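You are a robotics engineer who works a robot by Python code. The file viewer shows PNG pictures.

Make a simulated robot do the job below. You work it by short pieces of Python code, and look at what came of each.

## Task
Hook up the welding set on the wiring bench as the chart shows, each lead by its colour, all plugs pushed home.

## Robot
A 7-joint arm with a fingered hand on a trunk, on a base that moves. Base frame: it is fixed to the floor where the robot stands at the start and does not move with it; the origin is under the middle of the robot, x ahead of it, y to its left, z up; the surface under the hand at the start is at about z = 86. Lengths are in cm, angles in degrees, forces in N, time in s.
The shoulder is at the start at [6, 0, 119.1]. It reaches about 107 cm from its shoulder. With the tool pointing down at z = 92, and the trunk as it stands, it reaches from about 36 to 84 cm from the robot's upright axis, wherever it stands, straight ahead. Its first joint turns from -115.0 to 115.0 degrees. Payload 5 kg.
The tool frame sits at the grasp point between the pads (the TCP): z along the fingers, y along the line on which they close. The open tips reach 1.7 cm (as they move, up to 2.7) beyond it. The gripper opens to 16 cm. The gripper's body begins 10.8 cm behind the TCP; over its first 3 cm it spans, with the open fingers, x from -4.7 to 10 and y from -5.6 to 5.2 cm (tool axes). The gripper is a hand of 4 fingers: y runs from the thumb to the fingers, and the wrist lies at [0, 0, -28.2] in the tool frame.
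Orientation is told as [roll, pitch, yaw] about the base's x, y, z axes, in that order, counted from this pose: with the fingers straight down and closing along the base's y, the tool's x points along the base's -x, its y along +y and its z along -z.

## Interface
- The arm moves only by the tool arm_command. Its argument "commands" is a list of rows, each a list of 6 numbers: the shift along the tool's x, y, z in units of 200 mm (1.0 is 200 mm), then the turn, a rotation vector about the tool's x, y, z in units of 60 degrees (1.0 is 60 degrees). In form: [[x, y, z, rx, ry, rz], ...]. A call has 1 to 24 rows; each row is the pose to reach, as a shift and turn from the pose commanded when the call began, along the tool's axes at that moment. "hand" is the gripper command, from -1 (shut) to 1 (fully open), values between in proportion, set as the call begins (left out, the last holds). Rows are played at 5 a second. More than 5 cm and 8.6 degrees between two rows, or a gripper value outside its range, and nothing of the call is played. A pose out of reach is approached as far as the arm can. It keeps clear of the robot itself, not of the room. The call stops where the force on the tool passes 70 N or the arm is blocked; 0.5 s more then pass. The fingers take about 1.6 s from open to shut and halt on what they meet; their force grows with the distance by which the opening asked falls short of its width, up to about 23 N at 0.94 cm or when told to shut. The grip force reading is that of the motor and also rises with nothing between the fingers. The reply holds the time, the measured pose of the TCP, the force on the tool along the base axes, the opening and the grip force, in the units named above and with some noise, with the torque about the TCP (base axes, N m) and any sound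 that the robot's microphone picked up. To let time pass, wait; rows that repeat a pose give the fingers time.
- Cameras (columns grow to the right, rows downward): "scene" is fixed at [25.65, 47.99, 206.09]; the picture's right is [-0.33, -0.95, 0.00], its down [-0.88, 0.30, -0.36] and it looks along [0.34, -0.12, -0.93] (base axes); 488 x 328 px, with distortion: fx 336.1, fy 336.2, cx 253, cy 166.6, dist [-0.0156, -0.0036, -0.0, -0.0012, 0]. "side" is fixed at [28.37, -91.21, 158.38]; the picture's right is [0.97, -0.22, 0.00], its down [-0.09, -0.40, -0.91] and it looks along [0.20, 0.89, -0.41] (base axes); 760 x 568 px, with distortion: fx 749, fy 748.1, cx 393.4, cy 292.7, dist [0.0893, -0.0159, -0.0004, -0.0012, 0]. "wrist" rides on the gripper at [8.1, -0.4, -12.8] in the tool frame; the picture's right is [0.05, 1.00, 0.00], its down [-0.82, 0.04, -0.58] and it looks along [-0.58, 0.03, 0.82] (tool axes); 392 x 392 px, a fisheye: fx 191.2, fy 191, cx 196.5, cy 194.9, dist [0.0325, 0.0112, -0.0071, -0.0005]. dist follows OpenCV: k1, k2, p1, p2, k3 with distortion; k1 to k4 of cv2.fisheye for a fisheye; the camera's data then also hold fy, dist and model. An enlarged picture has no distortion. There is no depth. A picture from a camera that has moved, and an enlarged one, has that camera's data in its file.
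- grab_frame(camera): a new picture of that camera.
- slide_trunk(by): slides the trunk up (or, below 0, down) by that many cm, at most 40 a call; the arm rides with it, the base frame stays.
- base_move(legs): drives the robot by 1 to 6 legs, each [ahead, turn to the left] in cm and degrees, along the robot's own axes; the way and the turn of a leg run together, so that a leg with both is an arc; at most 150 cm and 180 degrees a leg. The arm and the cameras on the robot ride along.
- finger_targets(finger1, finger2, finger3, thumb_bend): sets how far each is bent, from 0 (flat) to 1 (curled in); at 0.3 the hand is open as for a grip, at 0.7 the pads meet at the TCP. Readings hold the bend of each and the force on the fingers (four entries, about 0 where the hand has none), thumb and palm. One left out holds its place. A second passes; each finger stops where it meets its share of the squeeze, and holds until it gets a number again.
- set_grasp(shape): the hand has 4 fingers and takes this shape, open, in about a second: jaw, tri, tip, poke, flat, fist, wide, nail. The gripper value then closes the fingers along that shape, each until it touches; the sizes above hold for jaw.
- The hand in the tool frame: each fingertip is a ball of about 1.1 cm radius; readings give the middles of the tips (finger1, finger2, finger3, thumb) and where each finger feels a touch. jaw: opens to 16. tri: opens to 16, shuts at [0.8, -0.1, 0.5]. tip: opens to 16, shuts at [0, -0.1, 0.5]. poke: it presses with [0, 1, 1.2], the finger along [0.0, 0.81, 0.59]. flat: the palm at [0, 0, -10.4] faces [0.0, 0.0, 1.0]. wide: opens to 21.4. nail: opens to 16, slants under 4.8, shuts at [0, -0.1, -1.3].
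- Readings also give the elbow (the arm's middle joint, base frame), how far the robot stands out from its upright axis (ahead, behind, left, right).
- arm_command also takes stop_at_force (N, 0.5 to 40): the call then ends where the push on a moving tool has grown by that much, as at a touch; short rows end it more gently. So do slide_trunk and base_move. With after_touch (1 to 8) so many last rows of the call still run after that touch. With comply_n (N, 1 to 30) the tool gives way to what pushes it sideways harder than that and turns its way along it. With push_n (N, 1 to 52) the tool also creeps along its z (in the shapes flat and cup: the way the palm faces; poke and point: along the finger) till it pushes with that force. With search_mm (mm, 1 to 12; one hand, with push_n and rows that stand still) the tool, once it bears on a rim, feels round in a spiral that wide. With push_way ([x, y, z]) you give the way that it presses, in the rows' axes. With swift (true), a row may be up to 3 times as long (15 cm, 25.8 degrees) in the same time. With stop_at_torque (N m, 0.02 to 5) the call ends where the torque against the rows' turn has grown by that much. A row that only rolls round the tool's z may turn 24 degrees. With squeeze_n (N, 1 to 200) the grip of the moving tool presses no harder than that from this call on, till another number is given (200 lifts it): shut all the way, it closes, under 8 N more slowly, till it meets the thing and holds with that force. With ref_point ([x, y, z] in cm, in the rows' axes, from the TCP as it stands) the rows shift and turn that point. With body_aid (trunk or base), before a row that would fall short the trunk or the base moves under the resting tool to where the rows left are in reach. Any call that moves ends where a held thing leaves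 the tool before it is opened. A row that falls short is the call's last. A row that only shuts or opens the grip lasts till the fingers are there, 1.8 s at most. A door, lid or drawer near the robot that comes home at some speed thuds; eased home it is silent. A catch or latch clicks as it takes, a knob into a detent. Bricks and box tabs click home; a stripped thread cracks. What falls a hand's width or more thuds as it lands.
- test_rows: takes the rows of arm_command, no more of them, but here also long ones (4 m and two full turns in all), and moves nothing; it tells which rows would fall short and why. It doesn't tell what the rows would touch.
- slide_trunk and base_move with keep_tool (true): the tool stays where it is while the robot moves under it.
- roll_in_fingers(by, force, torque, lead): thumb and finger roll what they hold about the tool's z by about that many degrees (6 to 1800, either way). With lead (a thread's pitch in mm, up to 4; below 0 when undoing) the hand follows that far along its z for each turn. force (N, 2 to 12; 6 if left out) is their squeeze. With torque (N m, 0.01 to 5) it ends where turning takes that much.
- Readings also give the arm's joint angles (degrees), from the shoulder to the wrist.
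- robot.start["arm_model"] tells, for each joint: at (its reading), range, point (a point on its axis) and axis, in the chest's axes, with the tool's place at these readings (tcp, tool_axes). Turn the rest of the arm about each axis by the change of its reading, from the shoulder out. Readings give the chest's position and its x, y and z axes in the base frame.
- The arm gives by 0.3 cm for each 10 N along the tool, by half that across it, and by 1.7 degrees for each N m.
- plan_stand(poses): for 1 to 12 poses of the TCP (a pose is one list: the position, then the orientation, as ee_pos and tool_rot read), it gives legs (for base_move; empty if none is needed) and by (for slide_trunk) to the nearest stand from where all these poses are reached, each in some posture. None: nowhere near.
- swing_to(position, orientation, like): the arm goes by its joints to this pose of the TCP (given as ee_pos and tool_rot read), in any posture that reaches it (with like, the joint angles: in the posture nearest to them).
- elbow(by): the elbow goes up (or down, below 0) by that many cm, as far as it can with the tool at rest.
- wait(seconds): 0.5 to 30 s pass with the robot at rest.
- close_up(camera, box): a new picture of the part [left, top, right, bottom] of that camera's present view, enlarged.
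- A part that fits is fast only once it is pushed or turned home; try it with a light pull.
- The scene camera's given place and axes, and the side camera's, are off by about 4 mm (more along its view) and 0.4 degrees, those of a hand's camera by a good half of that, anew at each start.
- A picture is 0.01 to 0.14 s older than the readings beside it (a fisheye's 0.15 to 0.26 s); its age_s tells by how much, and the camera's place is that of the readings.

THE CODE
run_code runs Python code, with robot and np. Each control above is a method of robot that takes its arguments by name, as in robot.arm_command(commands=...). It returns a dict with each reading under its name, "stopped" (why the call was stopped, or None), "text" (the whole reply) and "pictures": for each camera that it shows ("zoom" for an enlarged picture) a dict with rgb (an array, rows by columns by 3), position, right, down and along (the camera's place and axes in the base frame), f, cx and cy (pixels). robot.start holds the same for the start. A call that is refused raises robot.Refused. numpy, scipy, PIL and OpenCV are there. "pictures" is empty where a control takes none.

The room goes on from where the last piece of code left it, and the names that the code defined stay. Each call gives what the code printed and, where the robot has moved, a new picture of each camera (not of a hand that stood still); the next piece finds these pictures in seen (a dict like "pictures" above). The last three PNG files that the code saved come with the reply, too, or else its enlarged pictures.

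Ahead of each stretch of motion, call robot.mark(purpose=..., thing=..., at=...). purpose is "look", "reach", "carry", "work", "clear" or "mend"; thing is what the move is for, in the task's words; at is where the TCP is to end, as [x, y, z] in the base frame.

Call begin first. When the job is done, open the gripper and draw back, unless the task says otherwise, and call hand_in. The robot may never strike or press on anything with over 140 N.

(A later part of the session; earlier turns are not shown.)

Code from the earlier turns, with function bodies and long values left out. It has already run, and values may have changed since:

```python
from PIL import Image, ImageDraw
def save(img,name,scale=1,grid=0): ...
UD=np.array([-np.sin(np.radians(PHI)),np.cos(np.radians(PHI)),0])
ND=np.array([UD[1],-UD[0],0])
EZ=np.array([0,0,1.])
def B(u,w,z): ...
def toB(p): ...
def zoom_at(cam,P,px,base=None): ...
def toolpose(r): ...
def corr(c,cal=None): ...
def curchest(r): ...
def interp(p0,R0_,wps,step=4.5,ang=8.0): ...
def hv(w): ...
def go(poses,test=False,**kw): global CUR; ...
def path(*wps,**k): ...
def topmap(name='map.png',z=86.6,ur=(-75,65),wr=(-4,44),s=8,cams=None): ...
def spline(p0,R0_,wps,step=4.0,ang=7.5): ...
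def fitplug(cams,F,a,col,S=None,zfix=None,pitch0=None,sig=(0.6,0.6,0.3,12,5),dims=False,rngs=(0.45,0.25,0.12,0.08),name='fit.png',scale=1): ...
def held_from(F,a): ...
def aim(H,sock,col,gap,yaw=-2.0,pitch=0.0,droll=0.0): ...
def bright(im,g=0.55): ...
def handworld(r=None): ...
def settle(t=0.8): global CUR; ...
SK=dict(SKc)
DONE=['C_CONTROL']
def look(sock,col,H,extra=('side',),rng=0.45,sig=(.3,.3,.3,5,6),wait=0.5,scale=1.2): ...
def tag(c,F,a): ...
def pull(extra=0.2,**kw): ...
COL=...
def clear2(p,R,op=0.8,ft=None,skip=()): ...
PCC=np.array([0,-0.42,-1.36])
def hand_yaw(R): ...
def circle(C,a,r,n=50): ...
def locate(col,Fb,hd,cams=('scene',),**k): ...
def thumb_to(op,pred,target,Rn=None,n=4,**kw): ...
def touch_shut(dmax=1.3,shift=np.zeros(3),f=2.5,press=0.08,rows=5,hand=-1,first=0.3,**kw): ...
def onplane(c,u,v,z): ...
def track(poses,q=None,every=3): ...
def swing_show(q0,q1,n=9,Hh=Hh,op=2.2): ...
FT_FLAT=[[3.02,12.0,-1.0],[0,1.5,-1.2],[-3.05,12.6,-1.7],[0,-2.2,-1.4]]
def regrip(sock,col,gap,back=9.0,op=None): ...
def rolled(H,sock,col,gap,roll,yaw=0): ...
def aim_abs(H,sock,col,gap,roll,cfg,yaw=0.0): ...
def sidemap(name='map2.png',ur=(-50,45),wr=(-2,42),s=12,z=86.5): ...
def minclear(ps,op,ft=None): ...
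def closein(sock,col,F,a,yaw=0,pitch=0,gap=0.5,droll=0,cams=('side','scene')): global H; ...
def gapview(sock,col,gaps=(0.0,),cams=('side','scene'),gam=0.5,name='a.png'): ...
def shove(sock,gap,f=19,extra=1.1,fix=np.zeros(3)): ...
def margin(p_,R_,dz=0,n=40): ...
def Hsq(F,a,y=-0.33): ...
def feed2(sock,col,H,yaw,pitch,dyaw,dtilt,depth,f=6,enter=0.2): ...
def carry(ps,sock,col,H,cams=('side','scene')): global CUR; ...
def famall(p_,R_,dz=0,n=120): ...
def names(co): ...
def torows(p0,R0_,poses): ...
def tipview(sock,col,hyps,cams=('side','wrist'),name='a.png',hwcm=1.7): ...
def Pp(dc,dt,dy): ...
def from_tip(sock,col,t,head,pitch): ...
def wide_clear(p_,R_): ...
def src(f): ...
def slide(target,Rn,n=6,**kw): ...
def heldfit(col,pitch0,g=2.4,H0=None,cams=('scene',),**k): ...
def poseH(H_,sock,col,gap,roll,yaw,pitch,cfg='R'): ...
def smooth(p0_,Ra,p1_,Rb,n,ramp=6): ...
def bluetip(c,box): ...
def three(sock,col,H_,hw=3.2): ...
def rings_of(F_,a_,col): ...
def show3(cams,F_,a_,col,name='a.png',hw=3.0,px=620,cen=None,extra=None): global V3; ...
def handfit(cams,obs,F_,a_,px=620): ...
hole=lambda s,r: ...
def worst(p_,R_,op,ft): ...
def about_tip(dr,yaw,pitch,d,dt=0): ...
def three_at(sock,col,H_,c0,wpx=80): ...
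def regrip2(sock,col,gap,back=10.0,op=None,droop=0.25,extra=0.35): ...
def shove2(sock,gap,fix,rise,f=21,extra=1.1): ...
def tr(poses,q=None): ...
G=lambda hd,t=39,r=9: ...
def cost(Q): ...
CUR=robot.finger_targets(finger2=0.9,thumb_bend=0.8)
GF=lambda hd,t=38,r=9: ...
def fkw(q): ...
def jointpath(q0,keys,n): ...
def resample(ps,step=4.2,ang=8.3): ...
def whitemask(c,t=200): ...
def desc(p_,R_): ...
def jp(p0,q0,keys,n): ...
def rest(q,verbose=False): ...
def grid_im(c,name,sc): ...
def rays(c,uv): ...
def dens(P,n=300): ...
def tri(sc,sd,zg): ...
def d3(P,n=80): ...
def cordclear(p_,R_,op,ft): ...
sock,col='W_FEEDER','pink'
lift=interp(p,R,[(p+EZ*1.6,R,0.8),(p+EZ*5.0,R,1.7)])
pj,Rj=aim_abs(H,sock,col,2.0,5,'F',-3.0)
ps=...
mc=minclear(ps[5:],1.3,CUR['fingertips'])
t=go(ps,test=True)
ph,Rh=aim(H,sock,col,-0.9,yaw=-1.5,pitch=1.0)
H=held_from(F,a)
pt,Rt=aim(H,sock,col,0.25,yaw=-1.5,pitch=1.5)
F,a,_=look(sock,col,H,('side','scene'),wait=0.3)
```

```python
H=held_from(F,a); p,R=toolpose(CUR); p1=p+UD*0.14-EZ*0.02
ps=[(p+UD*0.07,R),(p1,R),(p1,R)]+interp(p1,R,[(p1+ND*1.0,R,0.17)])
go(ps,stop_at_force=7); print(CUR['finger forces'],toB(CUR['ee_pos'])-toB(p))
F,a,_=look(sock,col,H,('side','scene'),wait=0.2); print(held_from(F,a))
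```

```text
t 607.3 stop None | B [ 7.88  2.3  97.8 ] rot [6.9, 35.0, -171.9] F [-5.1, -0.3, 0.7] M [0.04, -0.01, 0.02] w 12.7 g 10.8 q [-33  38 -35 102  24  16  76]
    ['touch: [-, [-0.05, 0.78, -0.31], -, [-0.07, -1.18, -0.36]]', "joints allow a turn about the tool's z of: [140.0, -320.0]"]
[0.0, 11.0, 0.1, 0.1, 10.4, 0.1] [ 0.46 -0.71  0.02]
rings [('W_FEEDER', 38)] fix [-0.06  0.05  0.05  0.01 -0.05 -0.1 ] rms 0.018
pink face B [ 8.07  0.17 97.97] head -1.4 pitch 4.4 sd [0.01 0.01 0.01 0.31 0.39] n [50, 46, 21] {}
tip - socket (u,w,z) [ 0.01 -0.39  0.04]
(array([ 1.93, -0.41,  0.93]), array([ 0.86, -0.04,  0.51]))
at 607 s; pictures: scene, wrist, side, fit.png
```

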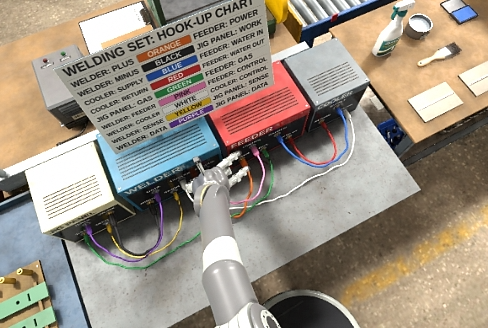

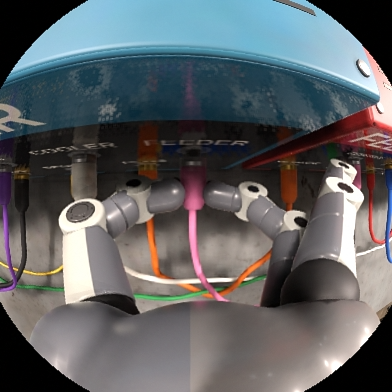

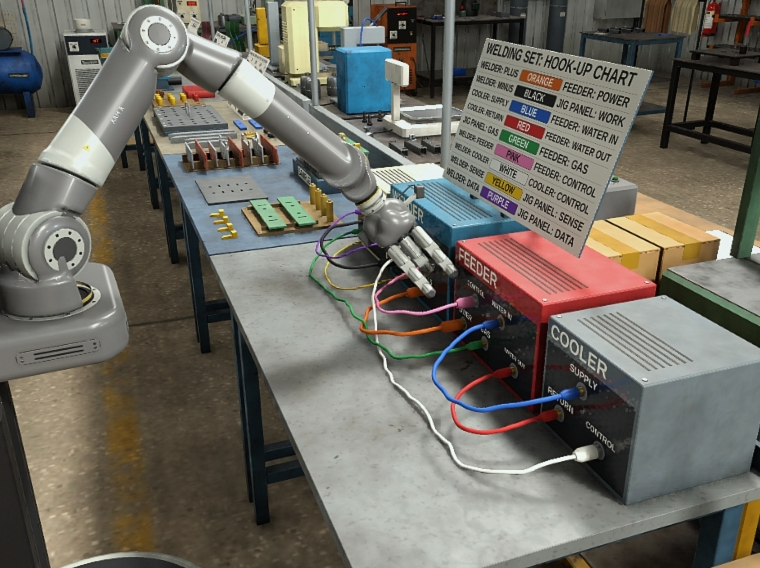

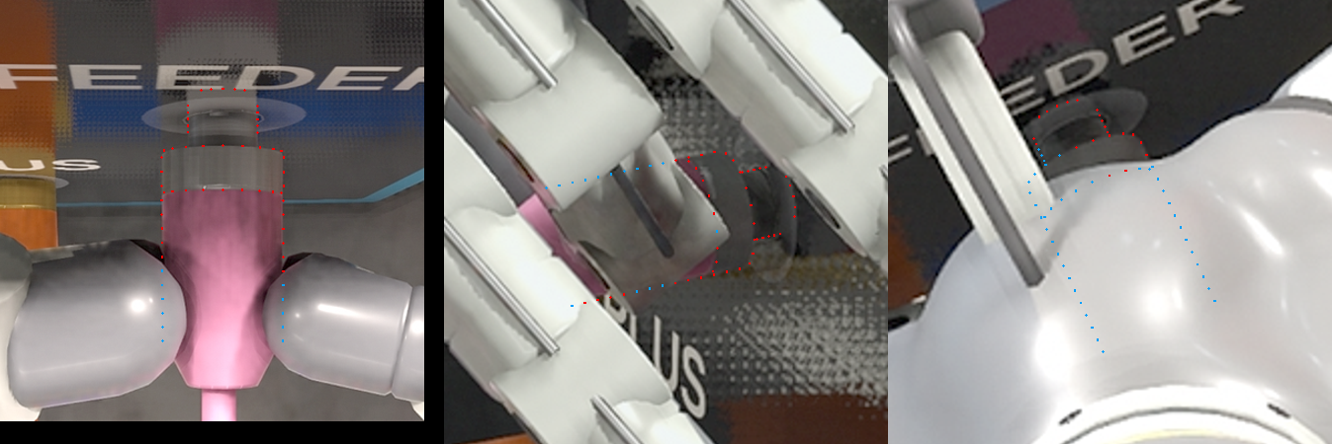

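```python
regrip2(sock,col,0.58,back=9,op=3.1,droop=0.35,extra=0.55)
F0=SK[sock]-ND*0.58; cen=SK[sock]-ND*2.5
cams3=three_at(sock,col,held_from(F0,ND),cen,90); p,R=toolpose(CUR); pc=p+R@PCC
show3(cams3,F0,ND,col,cen=cen,hw=3.4,extra=[(np.array([pc,pc+R[:,1]*0.5,pc-R[:,1]*0.5]),(0,255,0))]); print(CUR['fingertips'])
```

```text
way {'table': 9.96, 'panel': 1.5, 'plug': (1.1, 'W_COOLER'), 'cord': (1.1, 'W_COOLER')} home {'table': 8.66, 'panel': 0.71, 'plug': (1.6, 'W_COOLER'), 'cord': (1.8, 'W_COOLER')} 9.0
t 610.0 stop None | B [ 7.5   3.01 96.82] rot [6.3, 35.8, -176.6] F [-0.2, 0.2, 0.6] M [-0.04, 0.02, -0.01] w 3.18 g 0.0 q [-37  40 -39 104  26  14  81]
    ["joints allow a turn about the tool's z of: [130.0, -330.0]"]
pinch - axis [-0.13  4.06 -0.29] wanted w 4.48
rings [('W_FEEDER', 49)] fix [-0.16  0.08  0.06 -0.04 -0.05 -0.06] rms 0.01
[[3.01, 12.49, -1.5], [0.0, 2.57, -1.09], [-3.02, 12.41, -1.44], [0.01, -2.89, -1.49]]
at 610 s; pictures: scene, wrist, side, a.png
```

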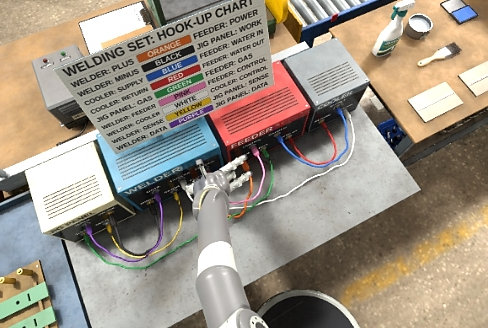

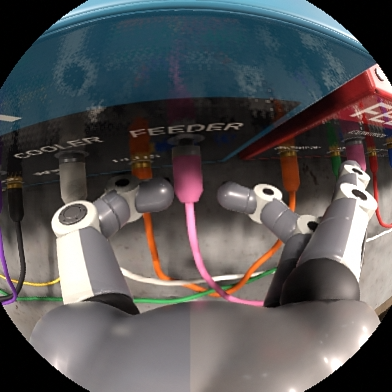

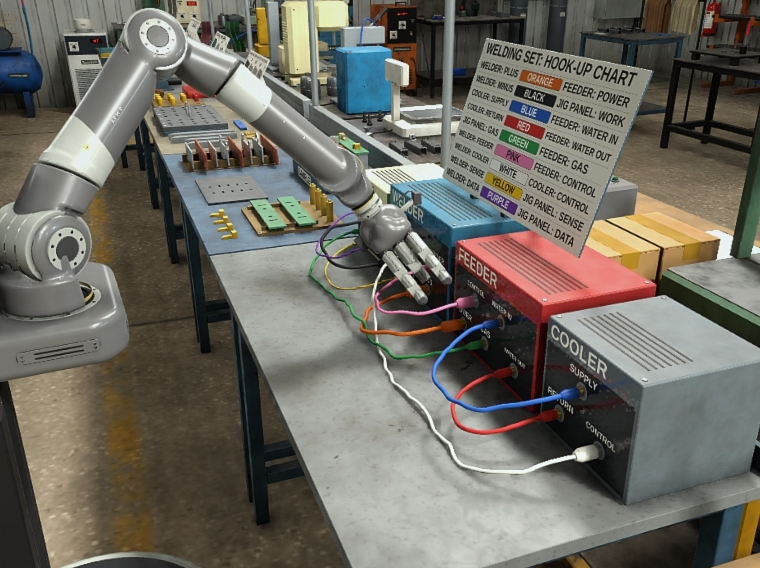

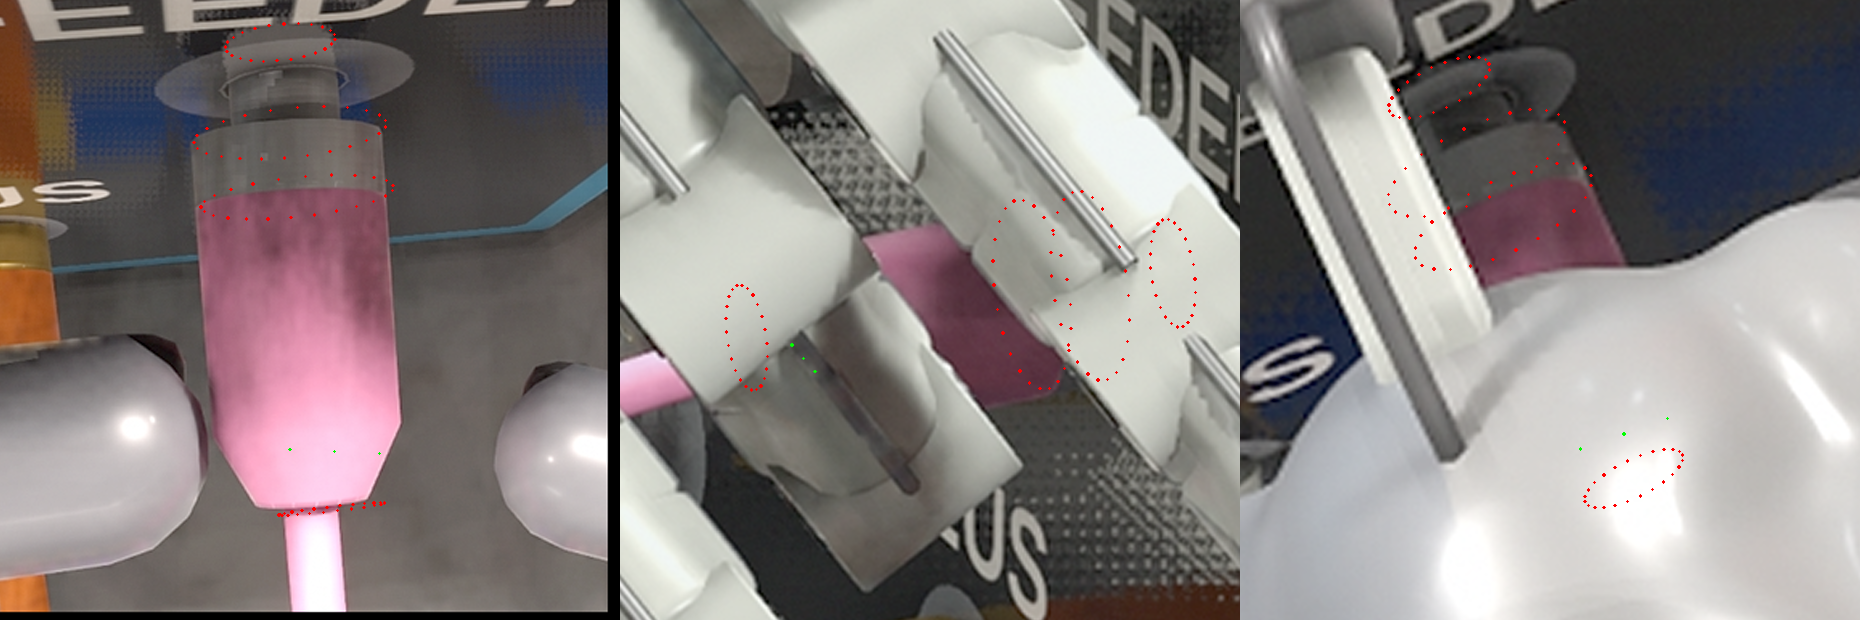

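```python
robot.mark(purpose='work',thing='push pink plug home in WELDER FEEDER',at=(p+ND*0.55).tolist())
sn=shove2(sock,0.58,UD*0.1-ND*0.08-EZ*0.06,EZ*0.3,f=23,extra=1.25); print('snap',sn)
```

```text
t 614.8 stop stopped in row 16: the force on the tool changed by as much as was asked; the commanded pose now lies on the row's line, as far along as the tool got | B [ 7.57  2.36 96.93] rot [6.0, 35.5, -176.7] F [-7.1, -1.4, 0.2] M [-0.02, -0.05, 0.08] w 1.19 g 23.3 q [-36  40 -39 102  26  16  80]
    ['touch: [-, [0.19, 0.74, -1.14], -, [0.32, -1.32, -1.07]]', "joints allow a turn about the tool's z of: [130.0, -330.0]", 'heard: snap', "stopped in row 16: the force on the tool changed by as much as was asked; the commanded pose now lies on the row's line, as far along as the tool got"]
went [ 0.29 -0.55  0.27] [0.0, 21.8, 0.1, 0.1, 20.7, 0.0] [[2.94, 9.37, 0.48], [-0.04, 1.29, -1.25], [-3.01, 9.44, 0.46], [0.09, -2.23, -1.47]]
snap True
at 615 s; pictures: scene, wrist, side
```

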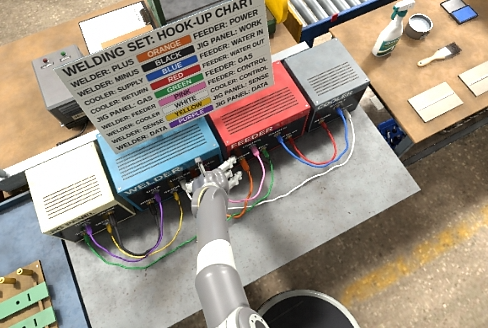

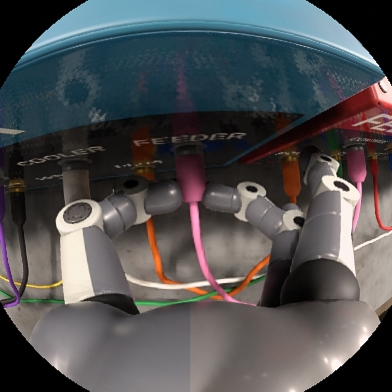

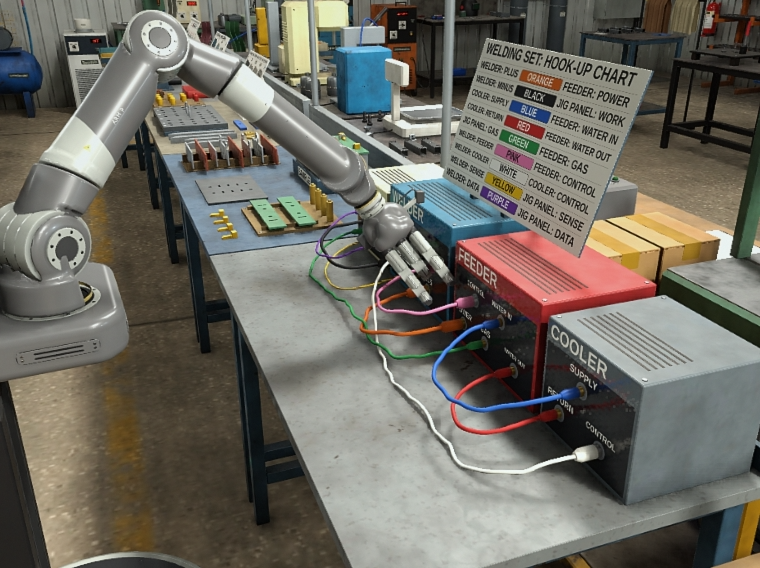

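```python
robot.mark(purpose='work',thing='light pull on pink plug in WELDER FEEDER',at=(toolpose(CUR)[0]-ND*0.5).tolist())
pull(0.3); settle(0.2)
F0=SK[sock]; cen=SK[sock]-ND*2.0
cams3=three_at(sock,col,held_from(F0,ND),cen,90); show3(cams3,F0,ND,col,cen=cen,hw=3.4)
```

```text
t 615.6 stop None | B [ 7.56  2.53 96.9 ] rot [6.2, 35.5, -176.6] F [4.9, 0.1, 0.4] M [-0.06, 0.06, -0.03] w 1.05 g 22.8 q [-37  40 -39 102  26  15  80]
    ['mean force: [5.02, -0.39, -1.02]', 'touch: [-, [0.22, 0.64, -1.06], -, [0.4, -1.34, -1.13]]', "joints allow a turn about the tool's z of: [130.0, -330.0]"]
pull: went [-0.01  0.16 -0.03] [0.1, 16.5, 0.0, 0.1, 16.5, 0.0] [0.27, 0.74, 0.27, 0.55]
rings [('W_FEEDER', 38)] fix [-0.09  0.02  0.03 -0.02 -0.05 -0.03] rms 0.013
at 616 s; pictures: scene, wrist, side, a.png
```

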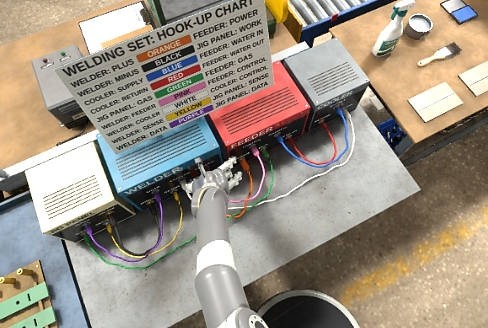

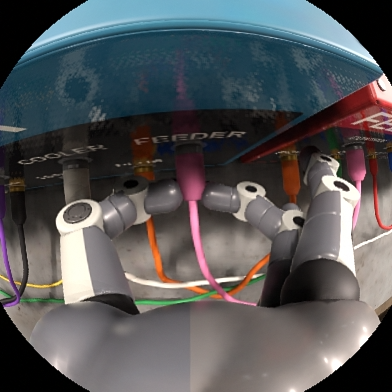

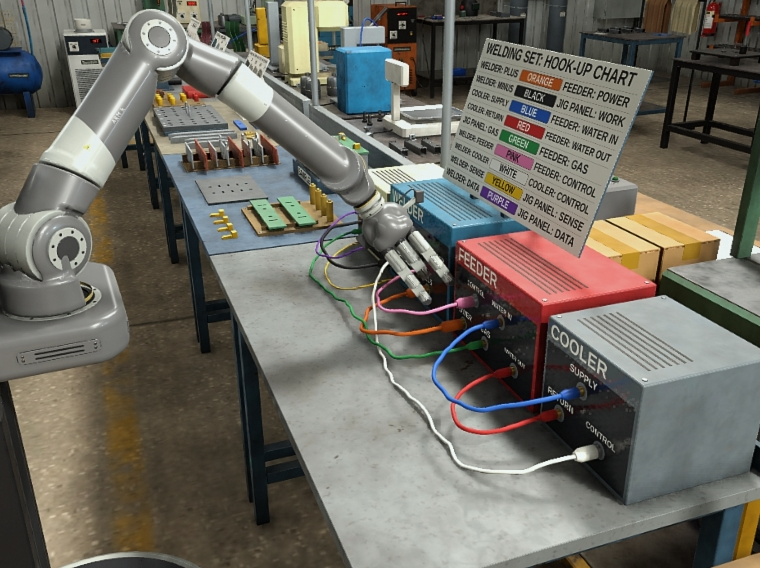

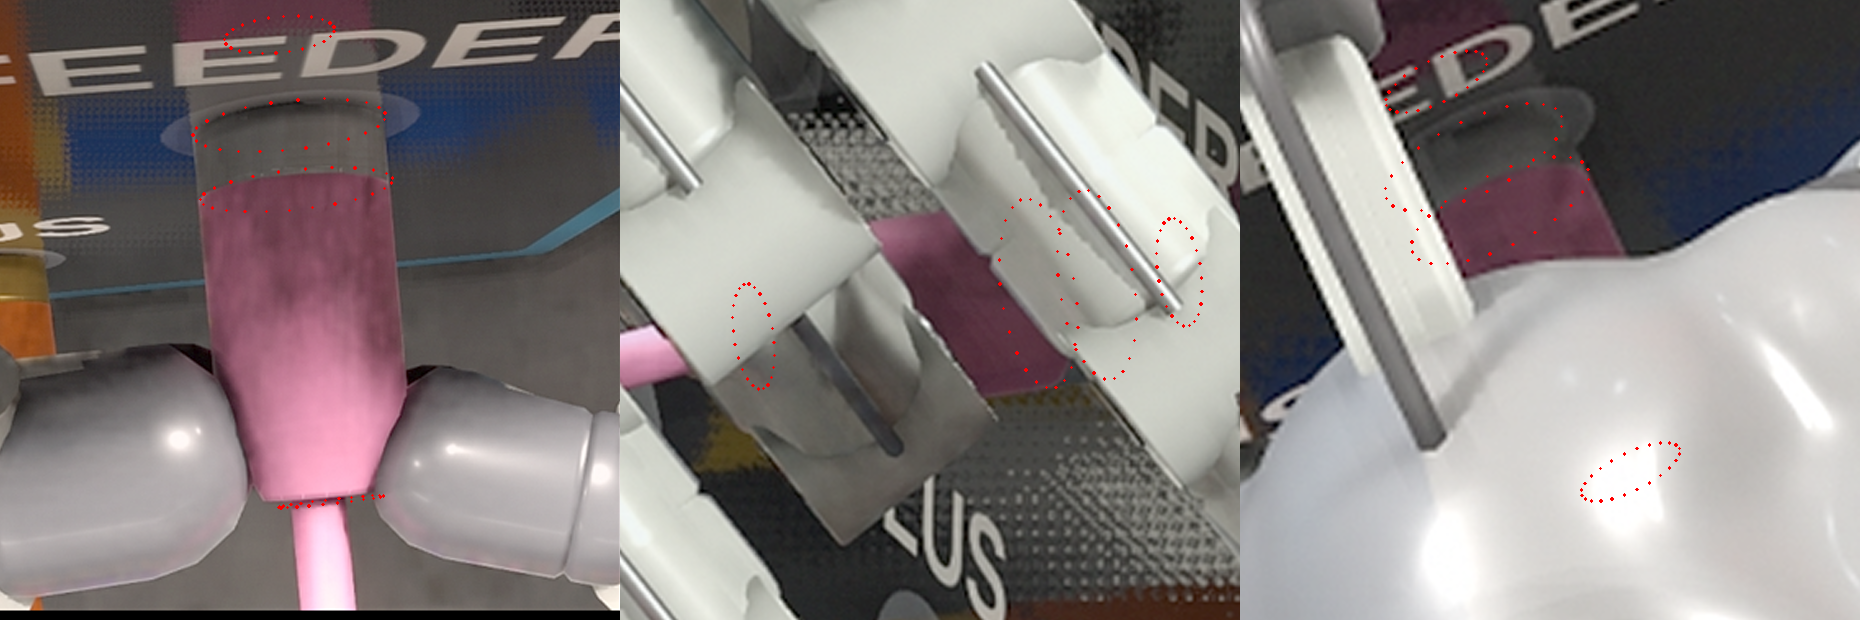

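```python
DONE.append('W_FEEDER'); p,R=toolpose(CUR); ch=curchest(CUR)
w0=(p-ND*1.7+EZ*2.9,R); lv=[(p,R)]*2+interp(p,R,[(*w0,1.7)]); q1=tr(lv)[-1]
ps=jp(w0[0],q1,[(0.35,(7.5,10,104.5),q1[2],q1[4],q1[5]+2,q1[6]),(1,(8,24,110),q1[2],q1[4],q1[5]+6,q1[6])],8)
Q=tr(ps,q1); print(Q[-1],cost(Q),desc(*ps[-1]))
print(minclear(ps[:2],5,FT_FLAT),minclear(ps[2:],16,FT_FLAT),go(lv[2:]+ps,test=True)[:60])
print([cordclear(*x,16,FT_FLAT)['white'][0] for x in ps])
robot.mark(purpose='clear',thing='pink plug in WELDER FEEDER, job done',at=ps[-1][0].tolist())
go(lv+ps[:1],hand=hv(3.2))
if not CUR['stopped']: go(ps[1:],hand=1)
```

```text
[-42.3   -8.62 -45.51 134.49  22.67  23.16  82.03] [ 3.11 44.88  2.61 29.36  3.39  5.71  3.3 ] [  8.    24.   110.   -11.92  -5.63 -26.83]
{'table': 14.5, 'panel': 5.19, 'plug': (4.2, 'W_FEEDER'), 'cord': (3.8, 'W_FEEDER')} {'table': 16.13, 'panel': 8.14, 'plug': (8.8, 'W_COOLER'), 'cord': (7.7, 'W_COOLER')} every row is in reach
fingertips at the last pose, as now be
[3.3, 5.8, 8.4, 11.0, 13.6, 16.4, 18.4, 20.2]
t 619.1 stop None | B [  7.42   6.45 101.83] rot [2.1, 35.1, 179.5] F [-0.7, 0.5, 0.4] M [0.0, -0.02, 0.0] w 3.27 g 0.1 q [-42  31 -44 109  24  18  80]
    ["joints allow a turn about the tool's z of: [130.0, -320.0]"]
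t 621.1 stop None | B [  8.11  24.05 110.14] rot [-29.1, 23.8, 158.3] F [0.1, 0.1, 0.1] M [0.01, 0.02, -0.02] w 15.9 g 0.1 q [-41  -8 -44 135  23  23  82]
    ["joints allow a turn about the tool's z of: [100.0, -290.0]"]
at 621 s; pictures: scene, wrist, side
```

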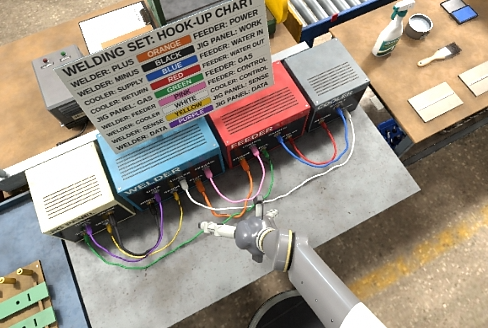

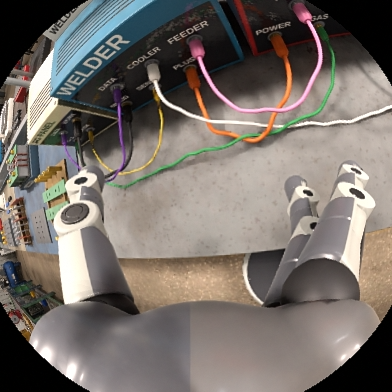

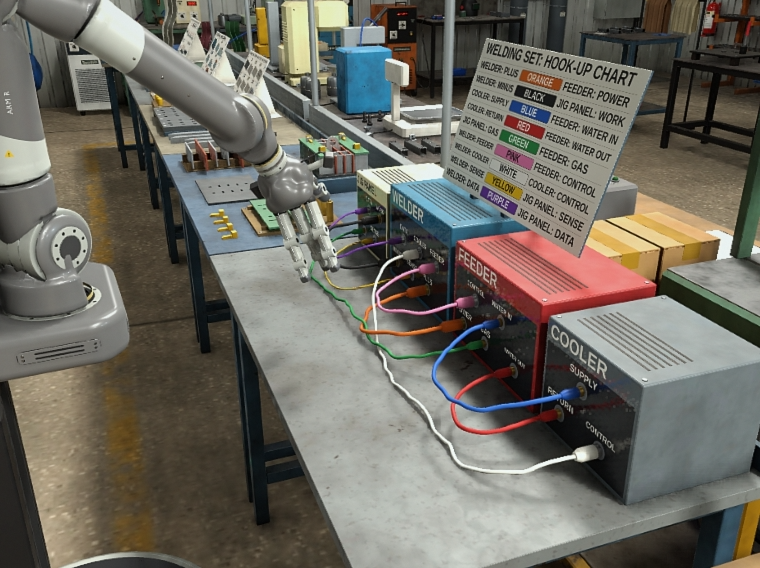

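```python
order=sorted(SK,key=lambda k:-toB(SK[k])[0]); print([(k,COL[k]) for k in order],len(order),set(SK)-set(DONE))
tiles=[]
for k in order:
    gapview(k,COL[k],(0.0,),gam=0.6,name='t.png'); im=Image.open('t.png').convert('RGB').resize((900,450),Image.LANCZOS); ImageDraw.Draw(im).text((5,5),k+' '+COL[k],fill=(255,255,0)); tiles.append(np.array(im))
for i in range(3):
    T=tiles[i*6:i*6+6]; save(np.vstack([np.hstack(T[j:j+2]) for j in (0,2,4)]),f'chk{i}.png')
```

```text
[('J_GAS', 'green'), ('J_DATA', 'purple'), ('J_SENSE', 'yellow'), ('J_WORK', 'black'), ('W_MINUS', 'black'), ('W_DATA', 'purple'), ('W_SENSE', 'yellow'), ('W_COOLER', 'white'), ('W_PLUS', 'orange'), ('W_FEEDER', 'pink'), ('F_POWER', 'orange'), ('F_CONTROL', 'pink'), ('F_GAS', 'green'), ('F_WIN', 'blue'), ('F_WOUT', 'red'), ('C_RETURN', 'red'), ('C_SUPPLY', 'blue'), ('C_CONTROL', 'white')] 18 set()
at 621 s; pictures: chk0.png, chk1.png, chk2.png
```

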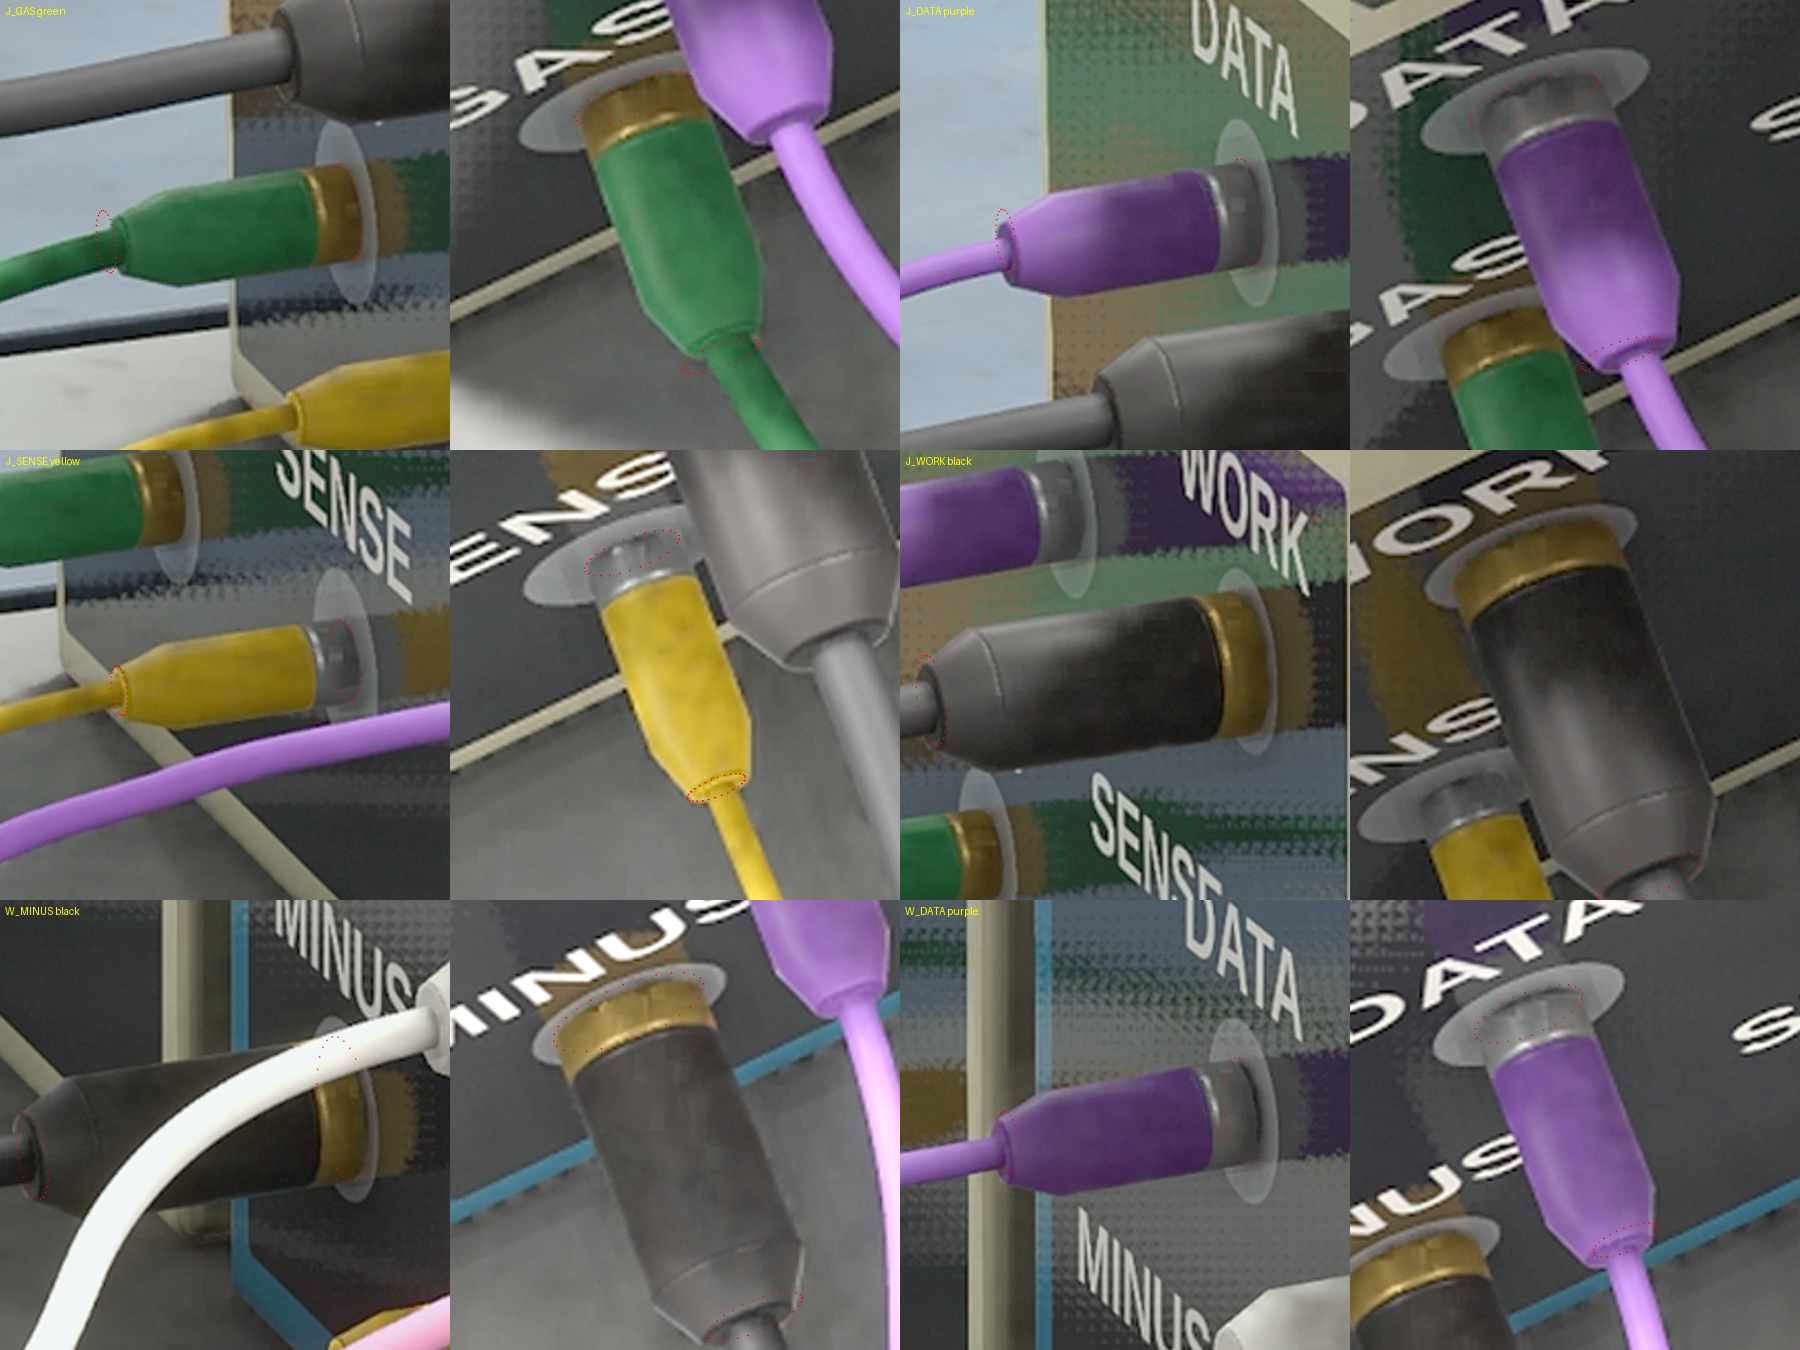

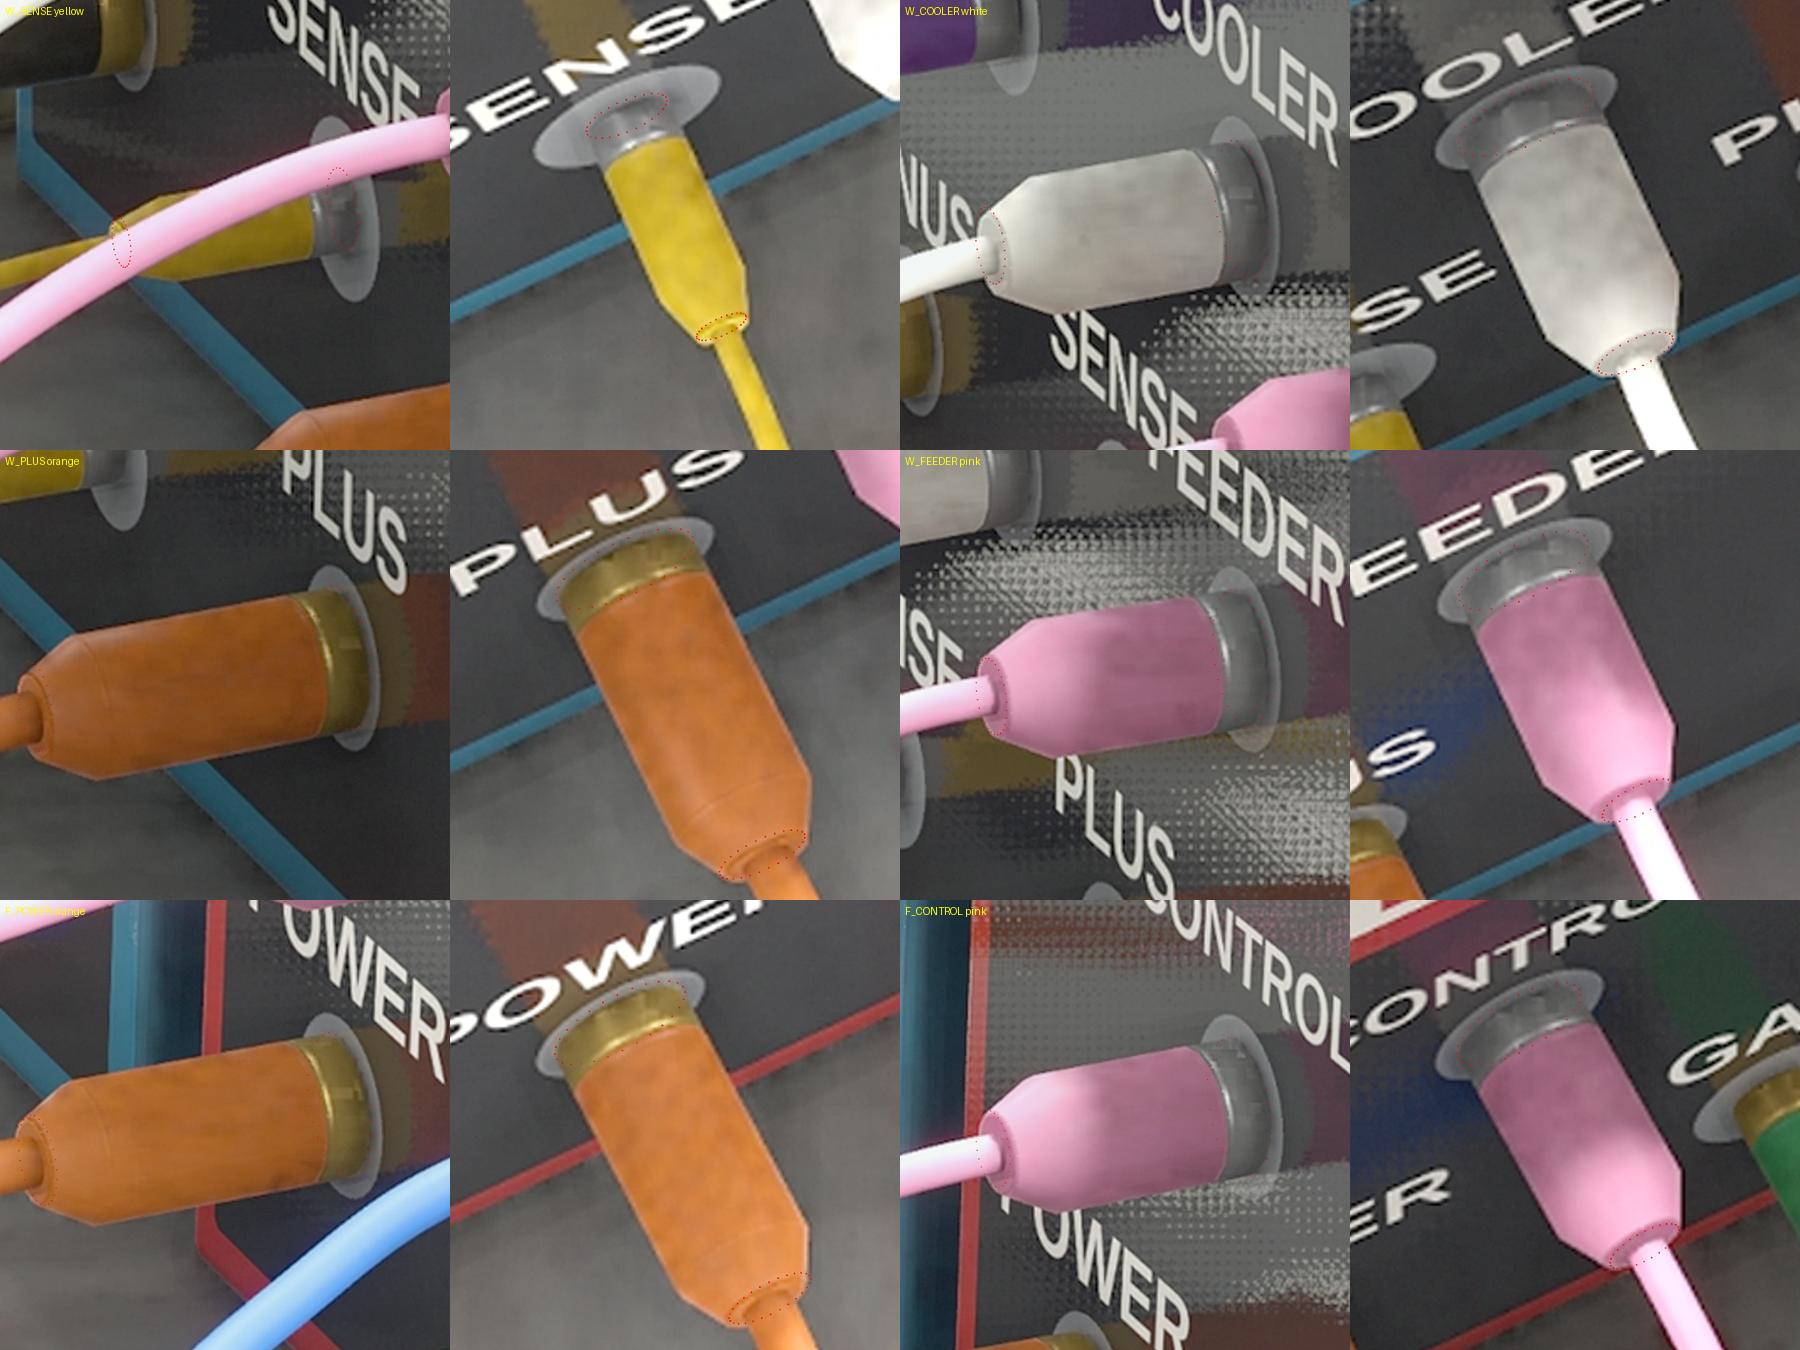

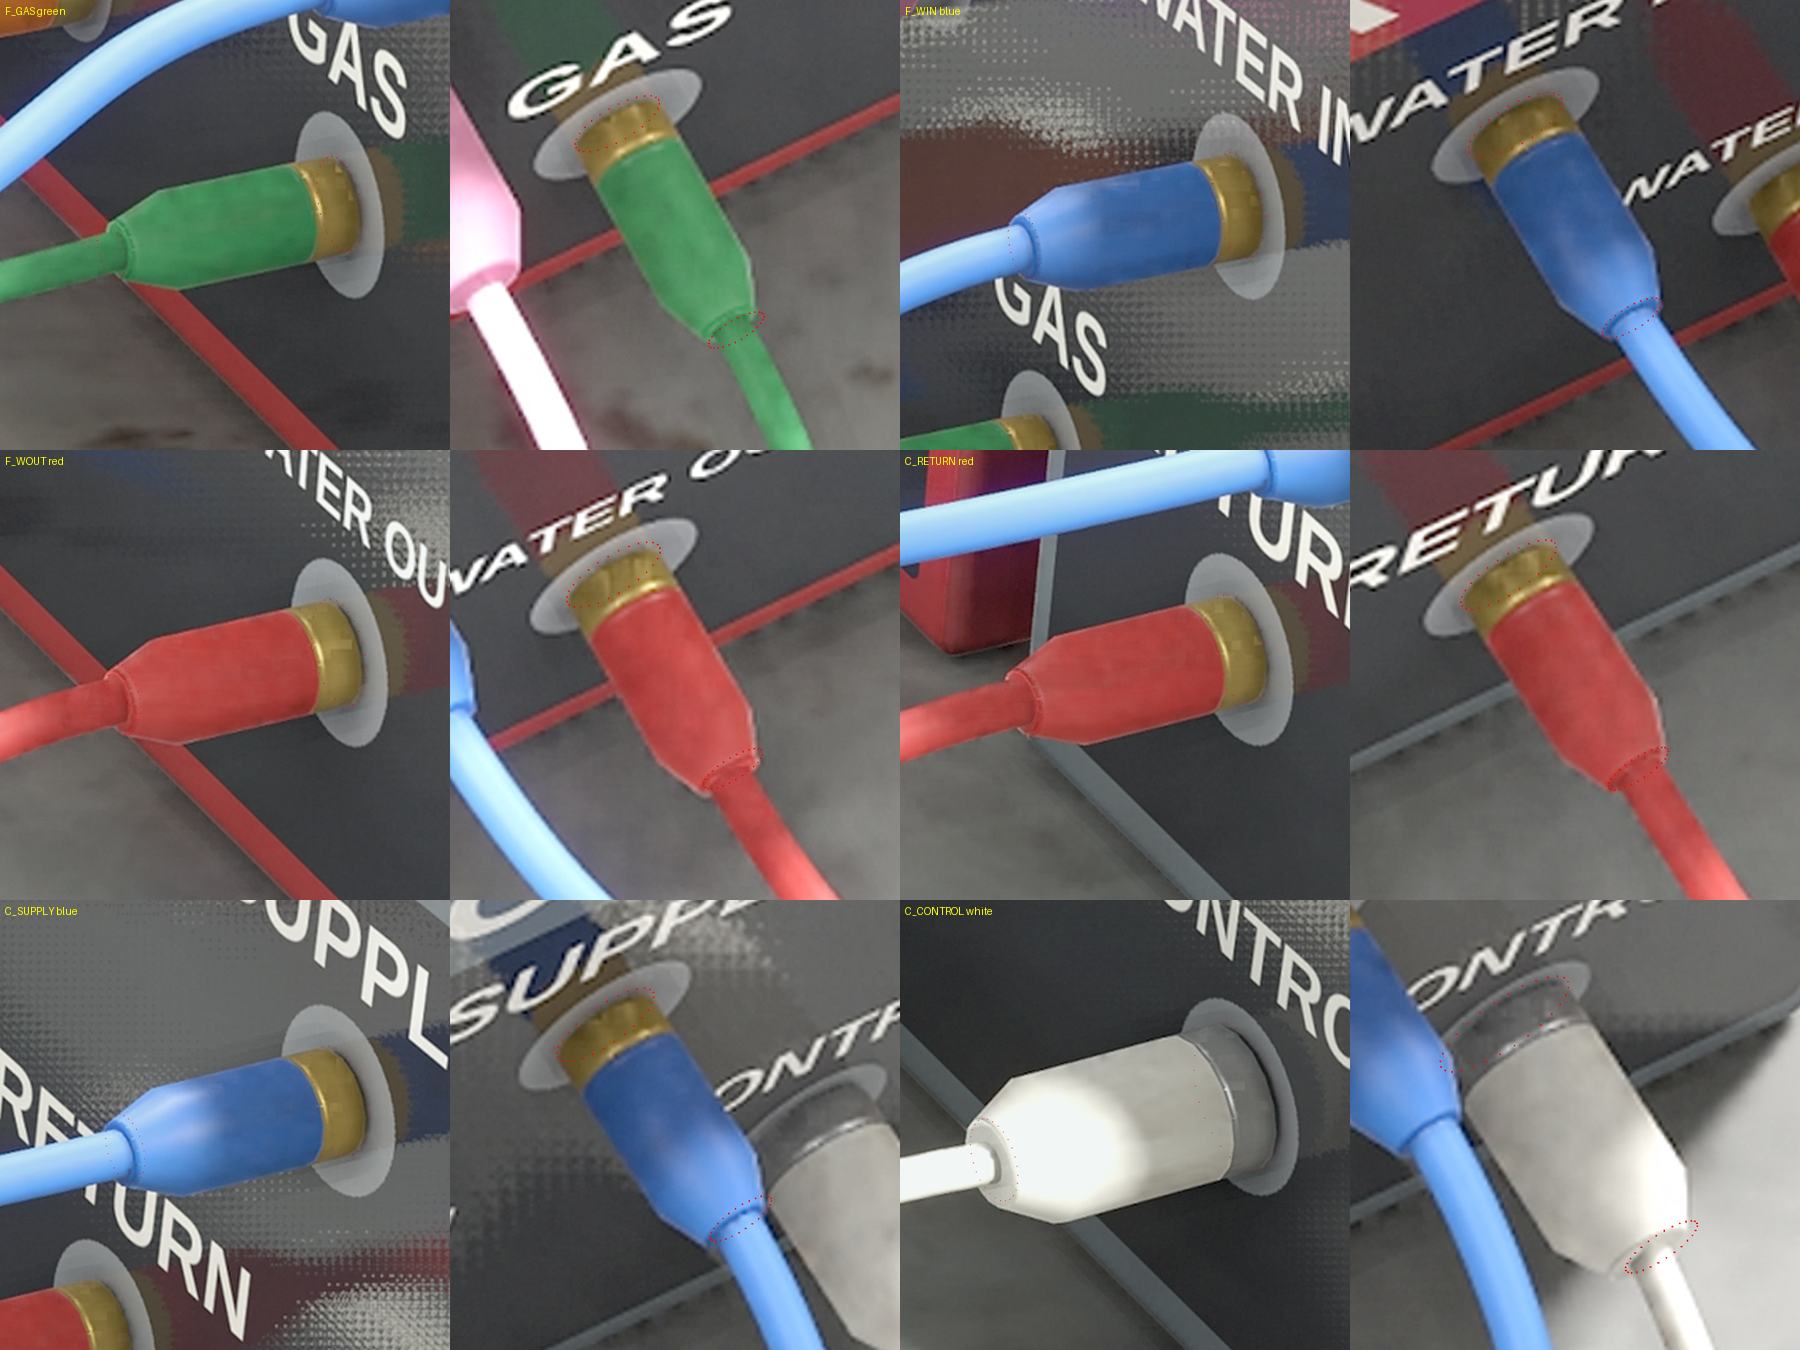

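```python
import io,contextlib
for k in order:
    c_=COL[k]; cs_=[corr(zoom_at(c,SK[k]-ND*1.5,{'side':126,'scene':60}[c])) for c in ('side','scene')]
    for c in cs_: c['rgb']=bright(c['rgb'],0.6); tag(c,SK[k],ND)
    with contextlib.redirect_stdout(io.StringIO()):
        Fx,ax,d=fitplug(cs_,SK[k].copy(),ND.copy(),c_,handworld(),sig=(.3,.3,.3,5,5),rngs=(0.25,0.15,0.1,0.08))
    print(k,c_,'face-socket',toB(Fx)-toB(SK[k]),'lean',round(float(np.degrees(np.arccos(ax@ND))),1))
z=robot.close_up(camera='side',box=[435,30,665,265])['pictures']['zoom']['rgb']; Image.fromarray(z).save('a.png')
topmap('map.png',ur=(-62,64),wr=(-12,42),s=12)
Image.fromarray(robot.close_up(camera='side',box=[300,150,760,500])['pictures']['zoom']['rgb']).resize((1520,1136),Image.LANCZOS).save('b.png')
```

```text
J_GAS green face-socket [ 0.04  0.03 -0.03] lean 1.9
J_DATA purple face-socket [-0.01  0.06 -0.04] lean 3.0
J_SENSE yellow face-socket [-0.01  0.01 -0.01] lean 0.7
J_WORK black face-socket [ 0.    0.02 -0.01] lean 2.0
W_MINUS black face-socket [0.05 0.06 0.09] lean 2.5
W_DATA purple face-socket [ 0.02  0.07 -0.01] lean 3.5
W_SENSE yellow face-socket [ 0.03  0.01 -0.01] lean 2.4
W_COOLER white face-socket [ 0.08 -0.1  -0.09] lean 1.3
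W_PLUS orange face-socket [-0.01  0.04  0.  ] lean 1.7
W_FEEDER pink face-socket [-0.02 -0.14  0.  ] lean 1.9
F_POWER orange face-socket [-0.01 -0.13  0.02] lean 1.5
F_CONTROL pink face-socket [-0.01 -0.13 -0.01] lean 0.8
F_GAS green face-socket [ 0.02  0.07 -0.01] lean 0.6
F_WIN blue face-socket [ 0.    0.05 -0.01] lean 0.2
F_WOUT red face-socket [ 0.03  0.05 -0.02] lean 1.3
C_RETURN red face-socket [0.01 0.05 0.  ] lean 0.7
C_SUPPLY blue face-socket [0.01 0.06 0.01] lean 2.2
C_CONTROL white face-socket [ 0.04 -0.04 -0.02] lean 2.7
at 621 s; pictures: a.png, map.png, b.png
```

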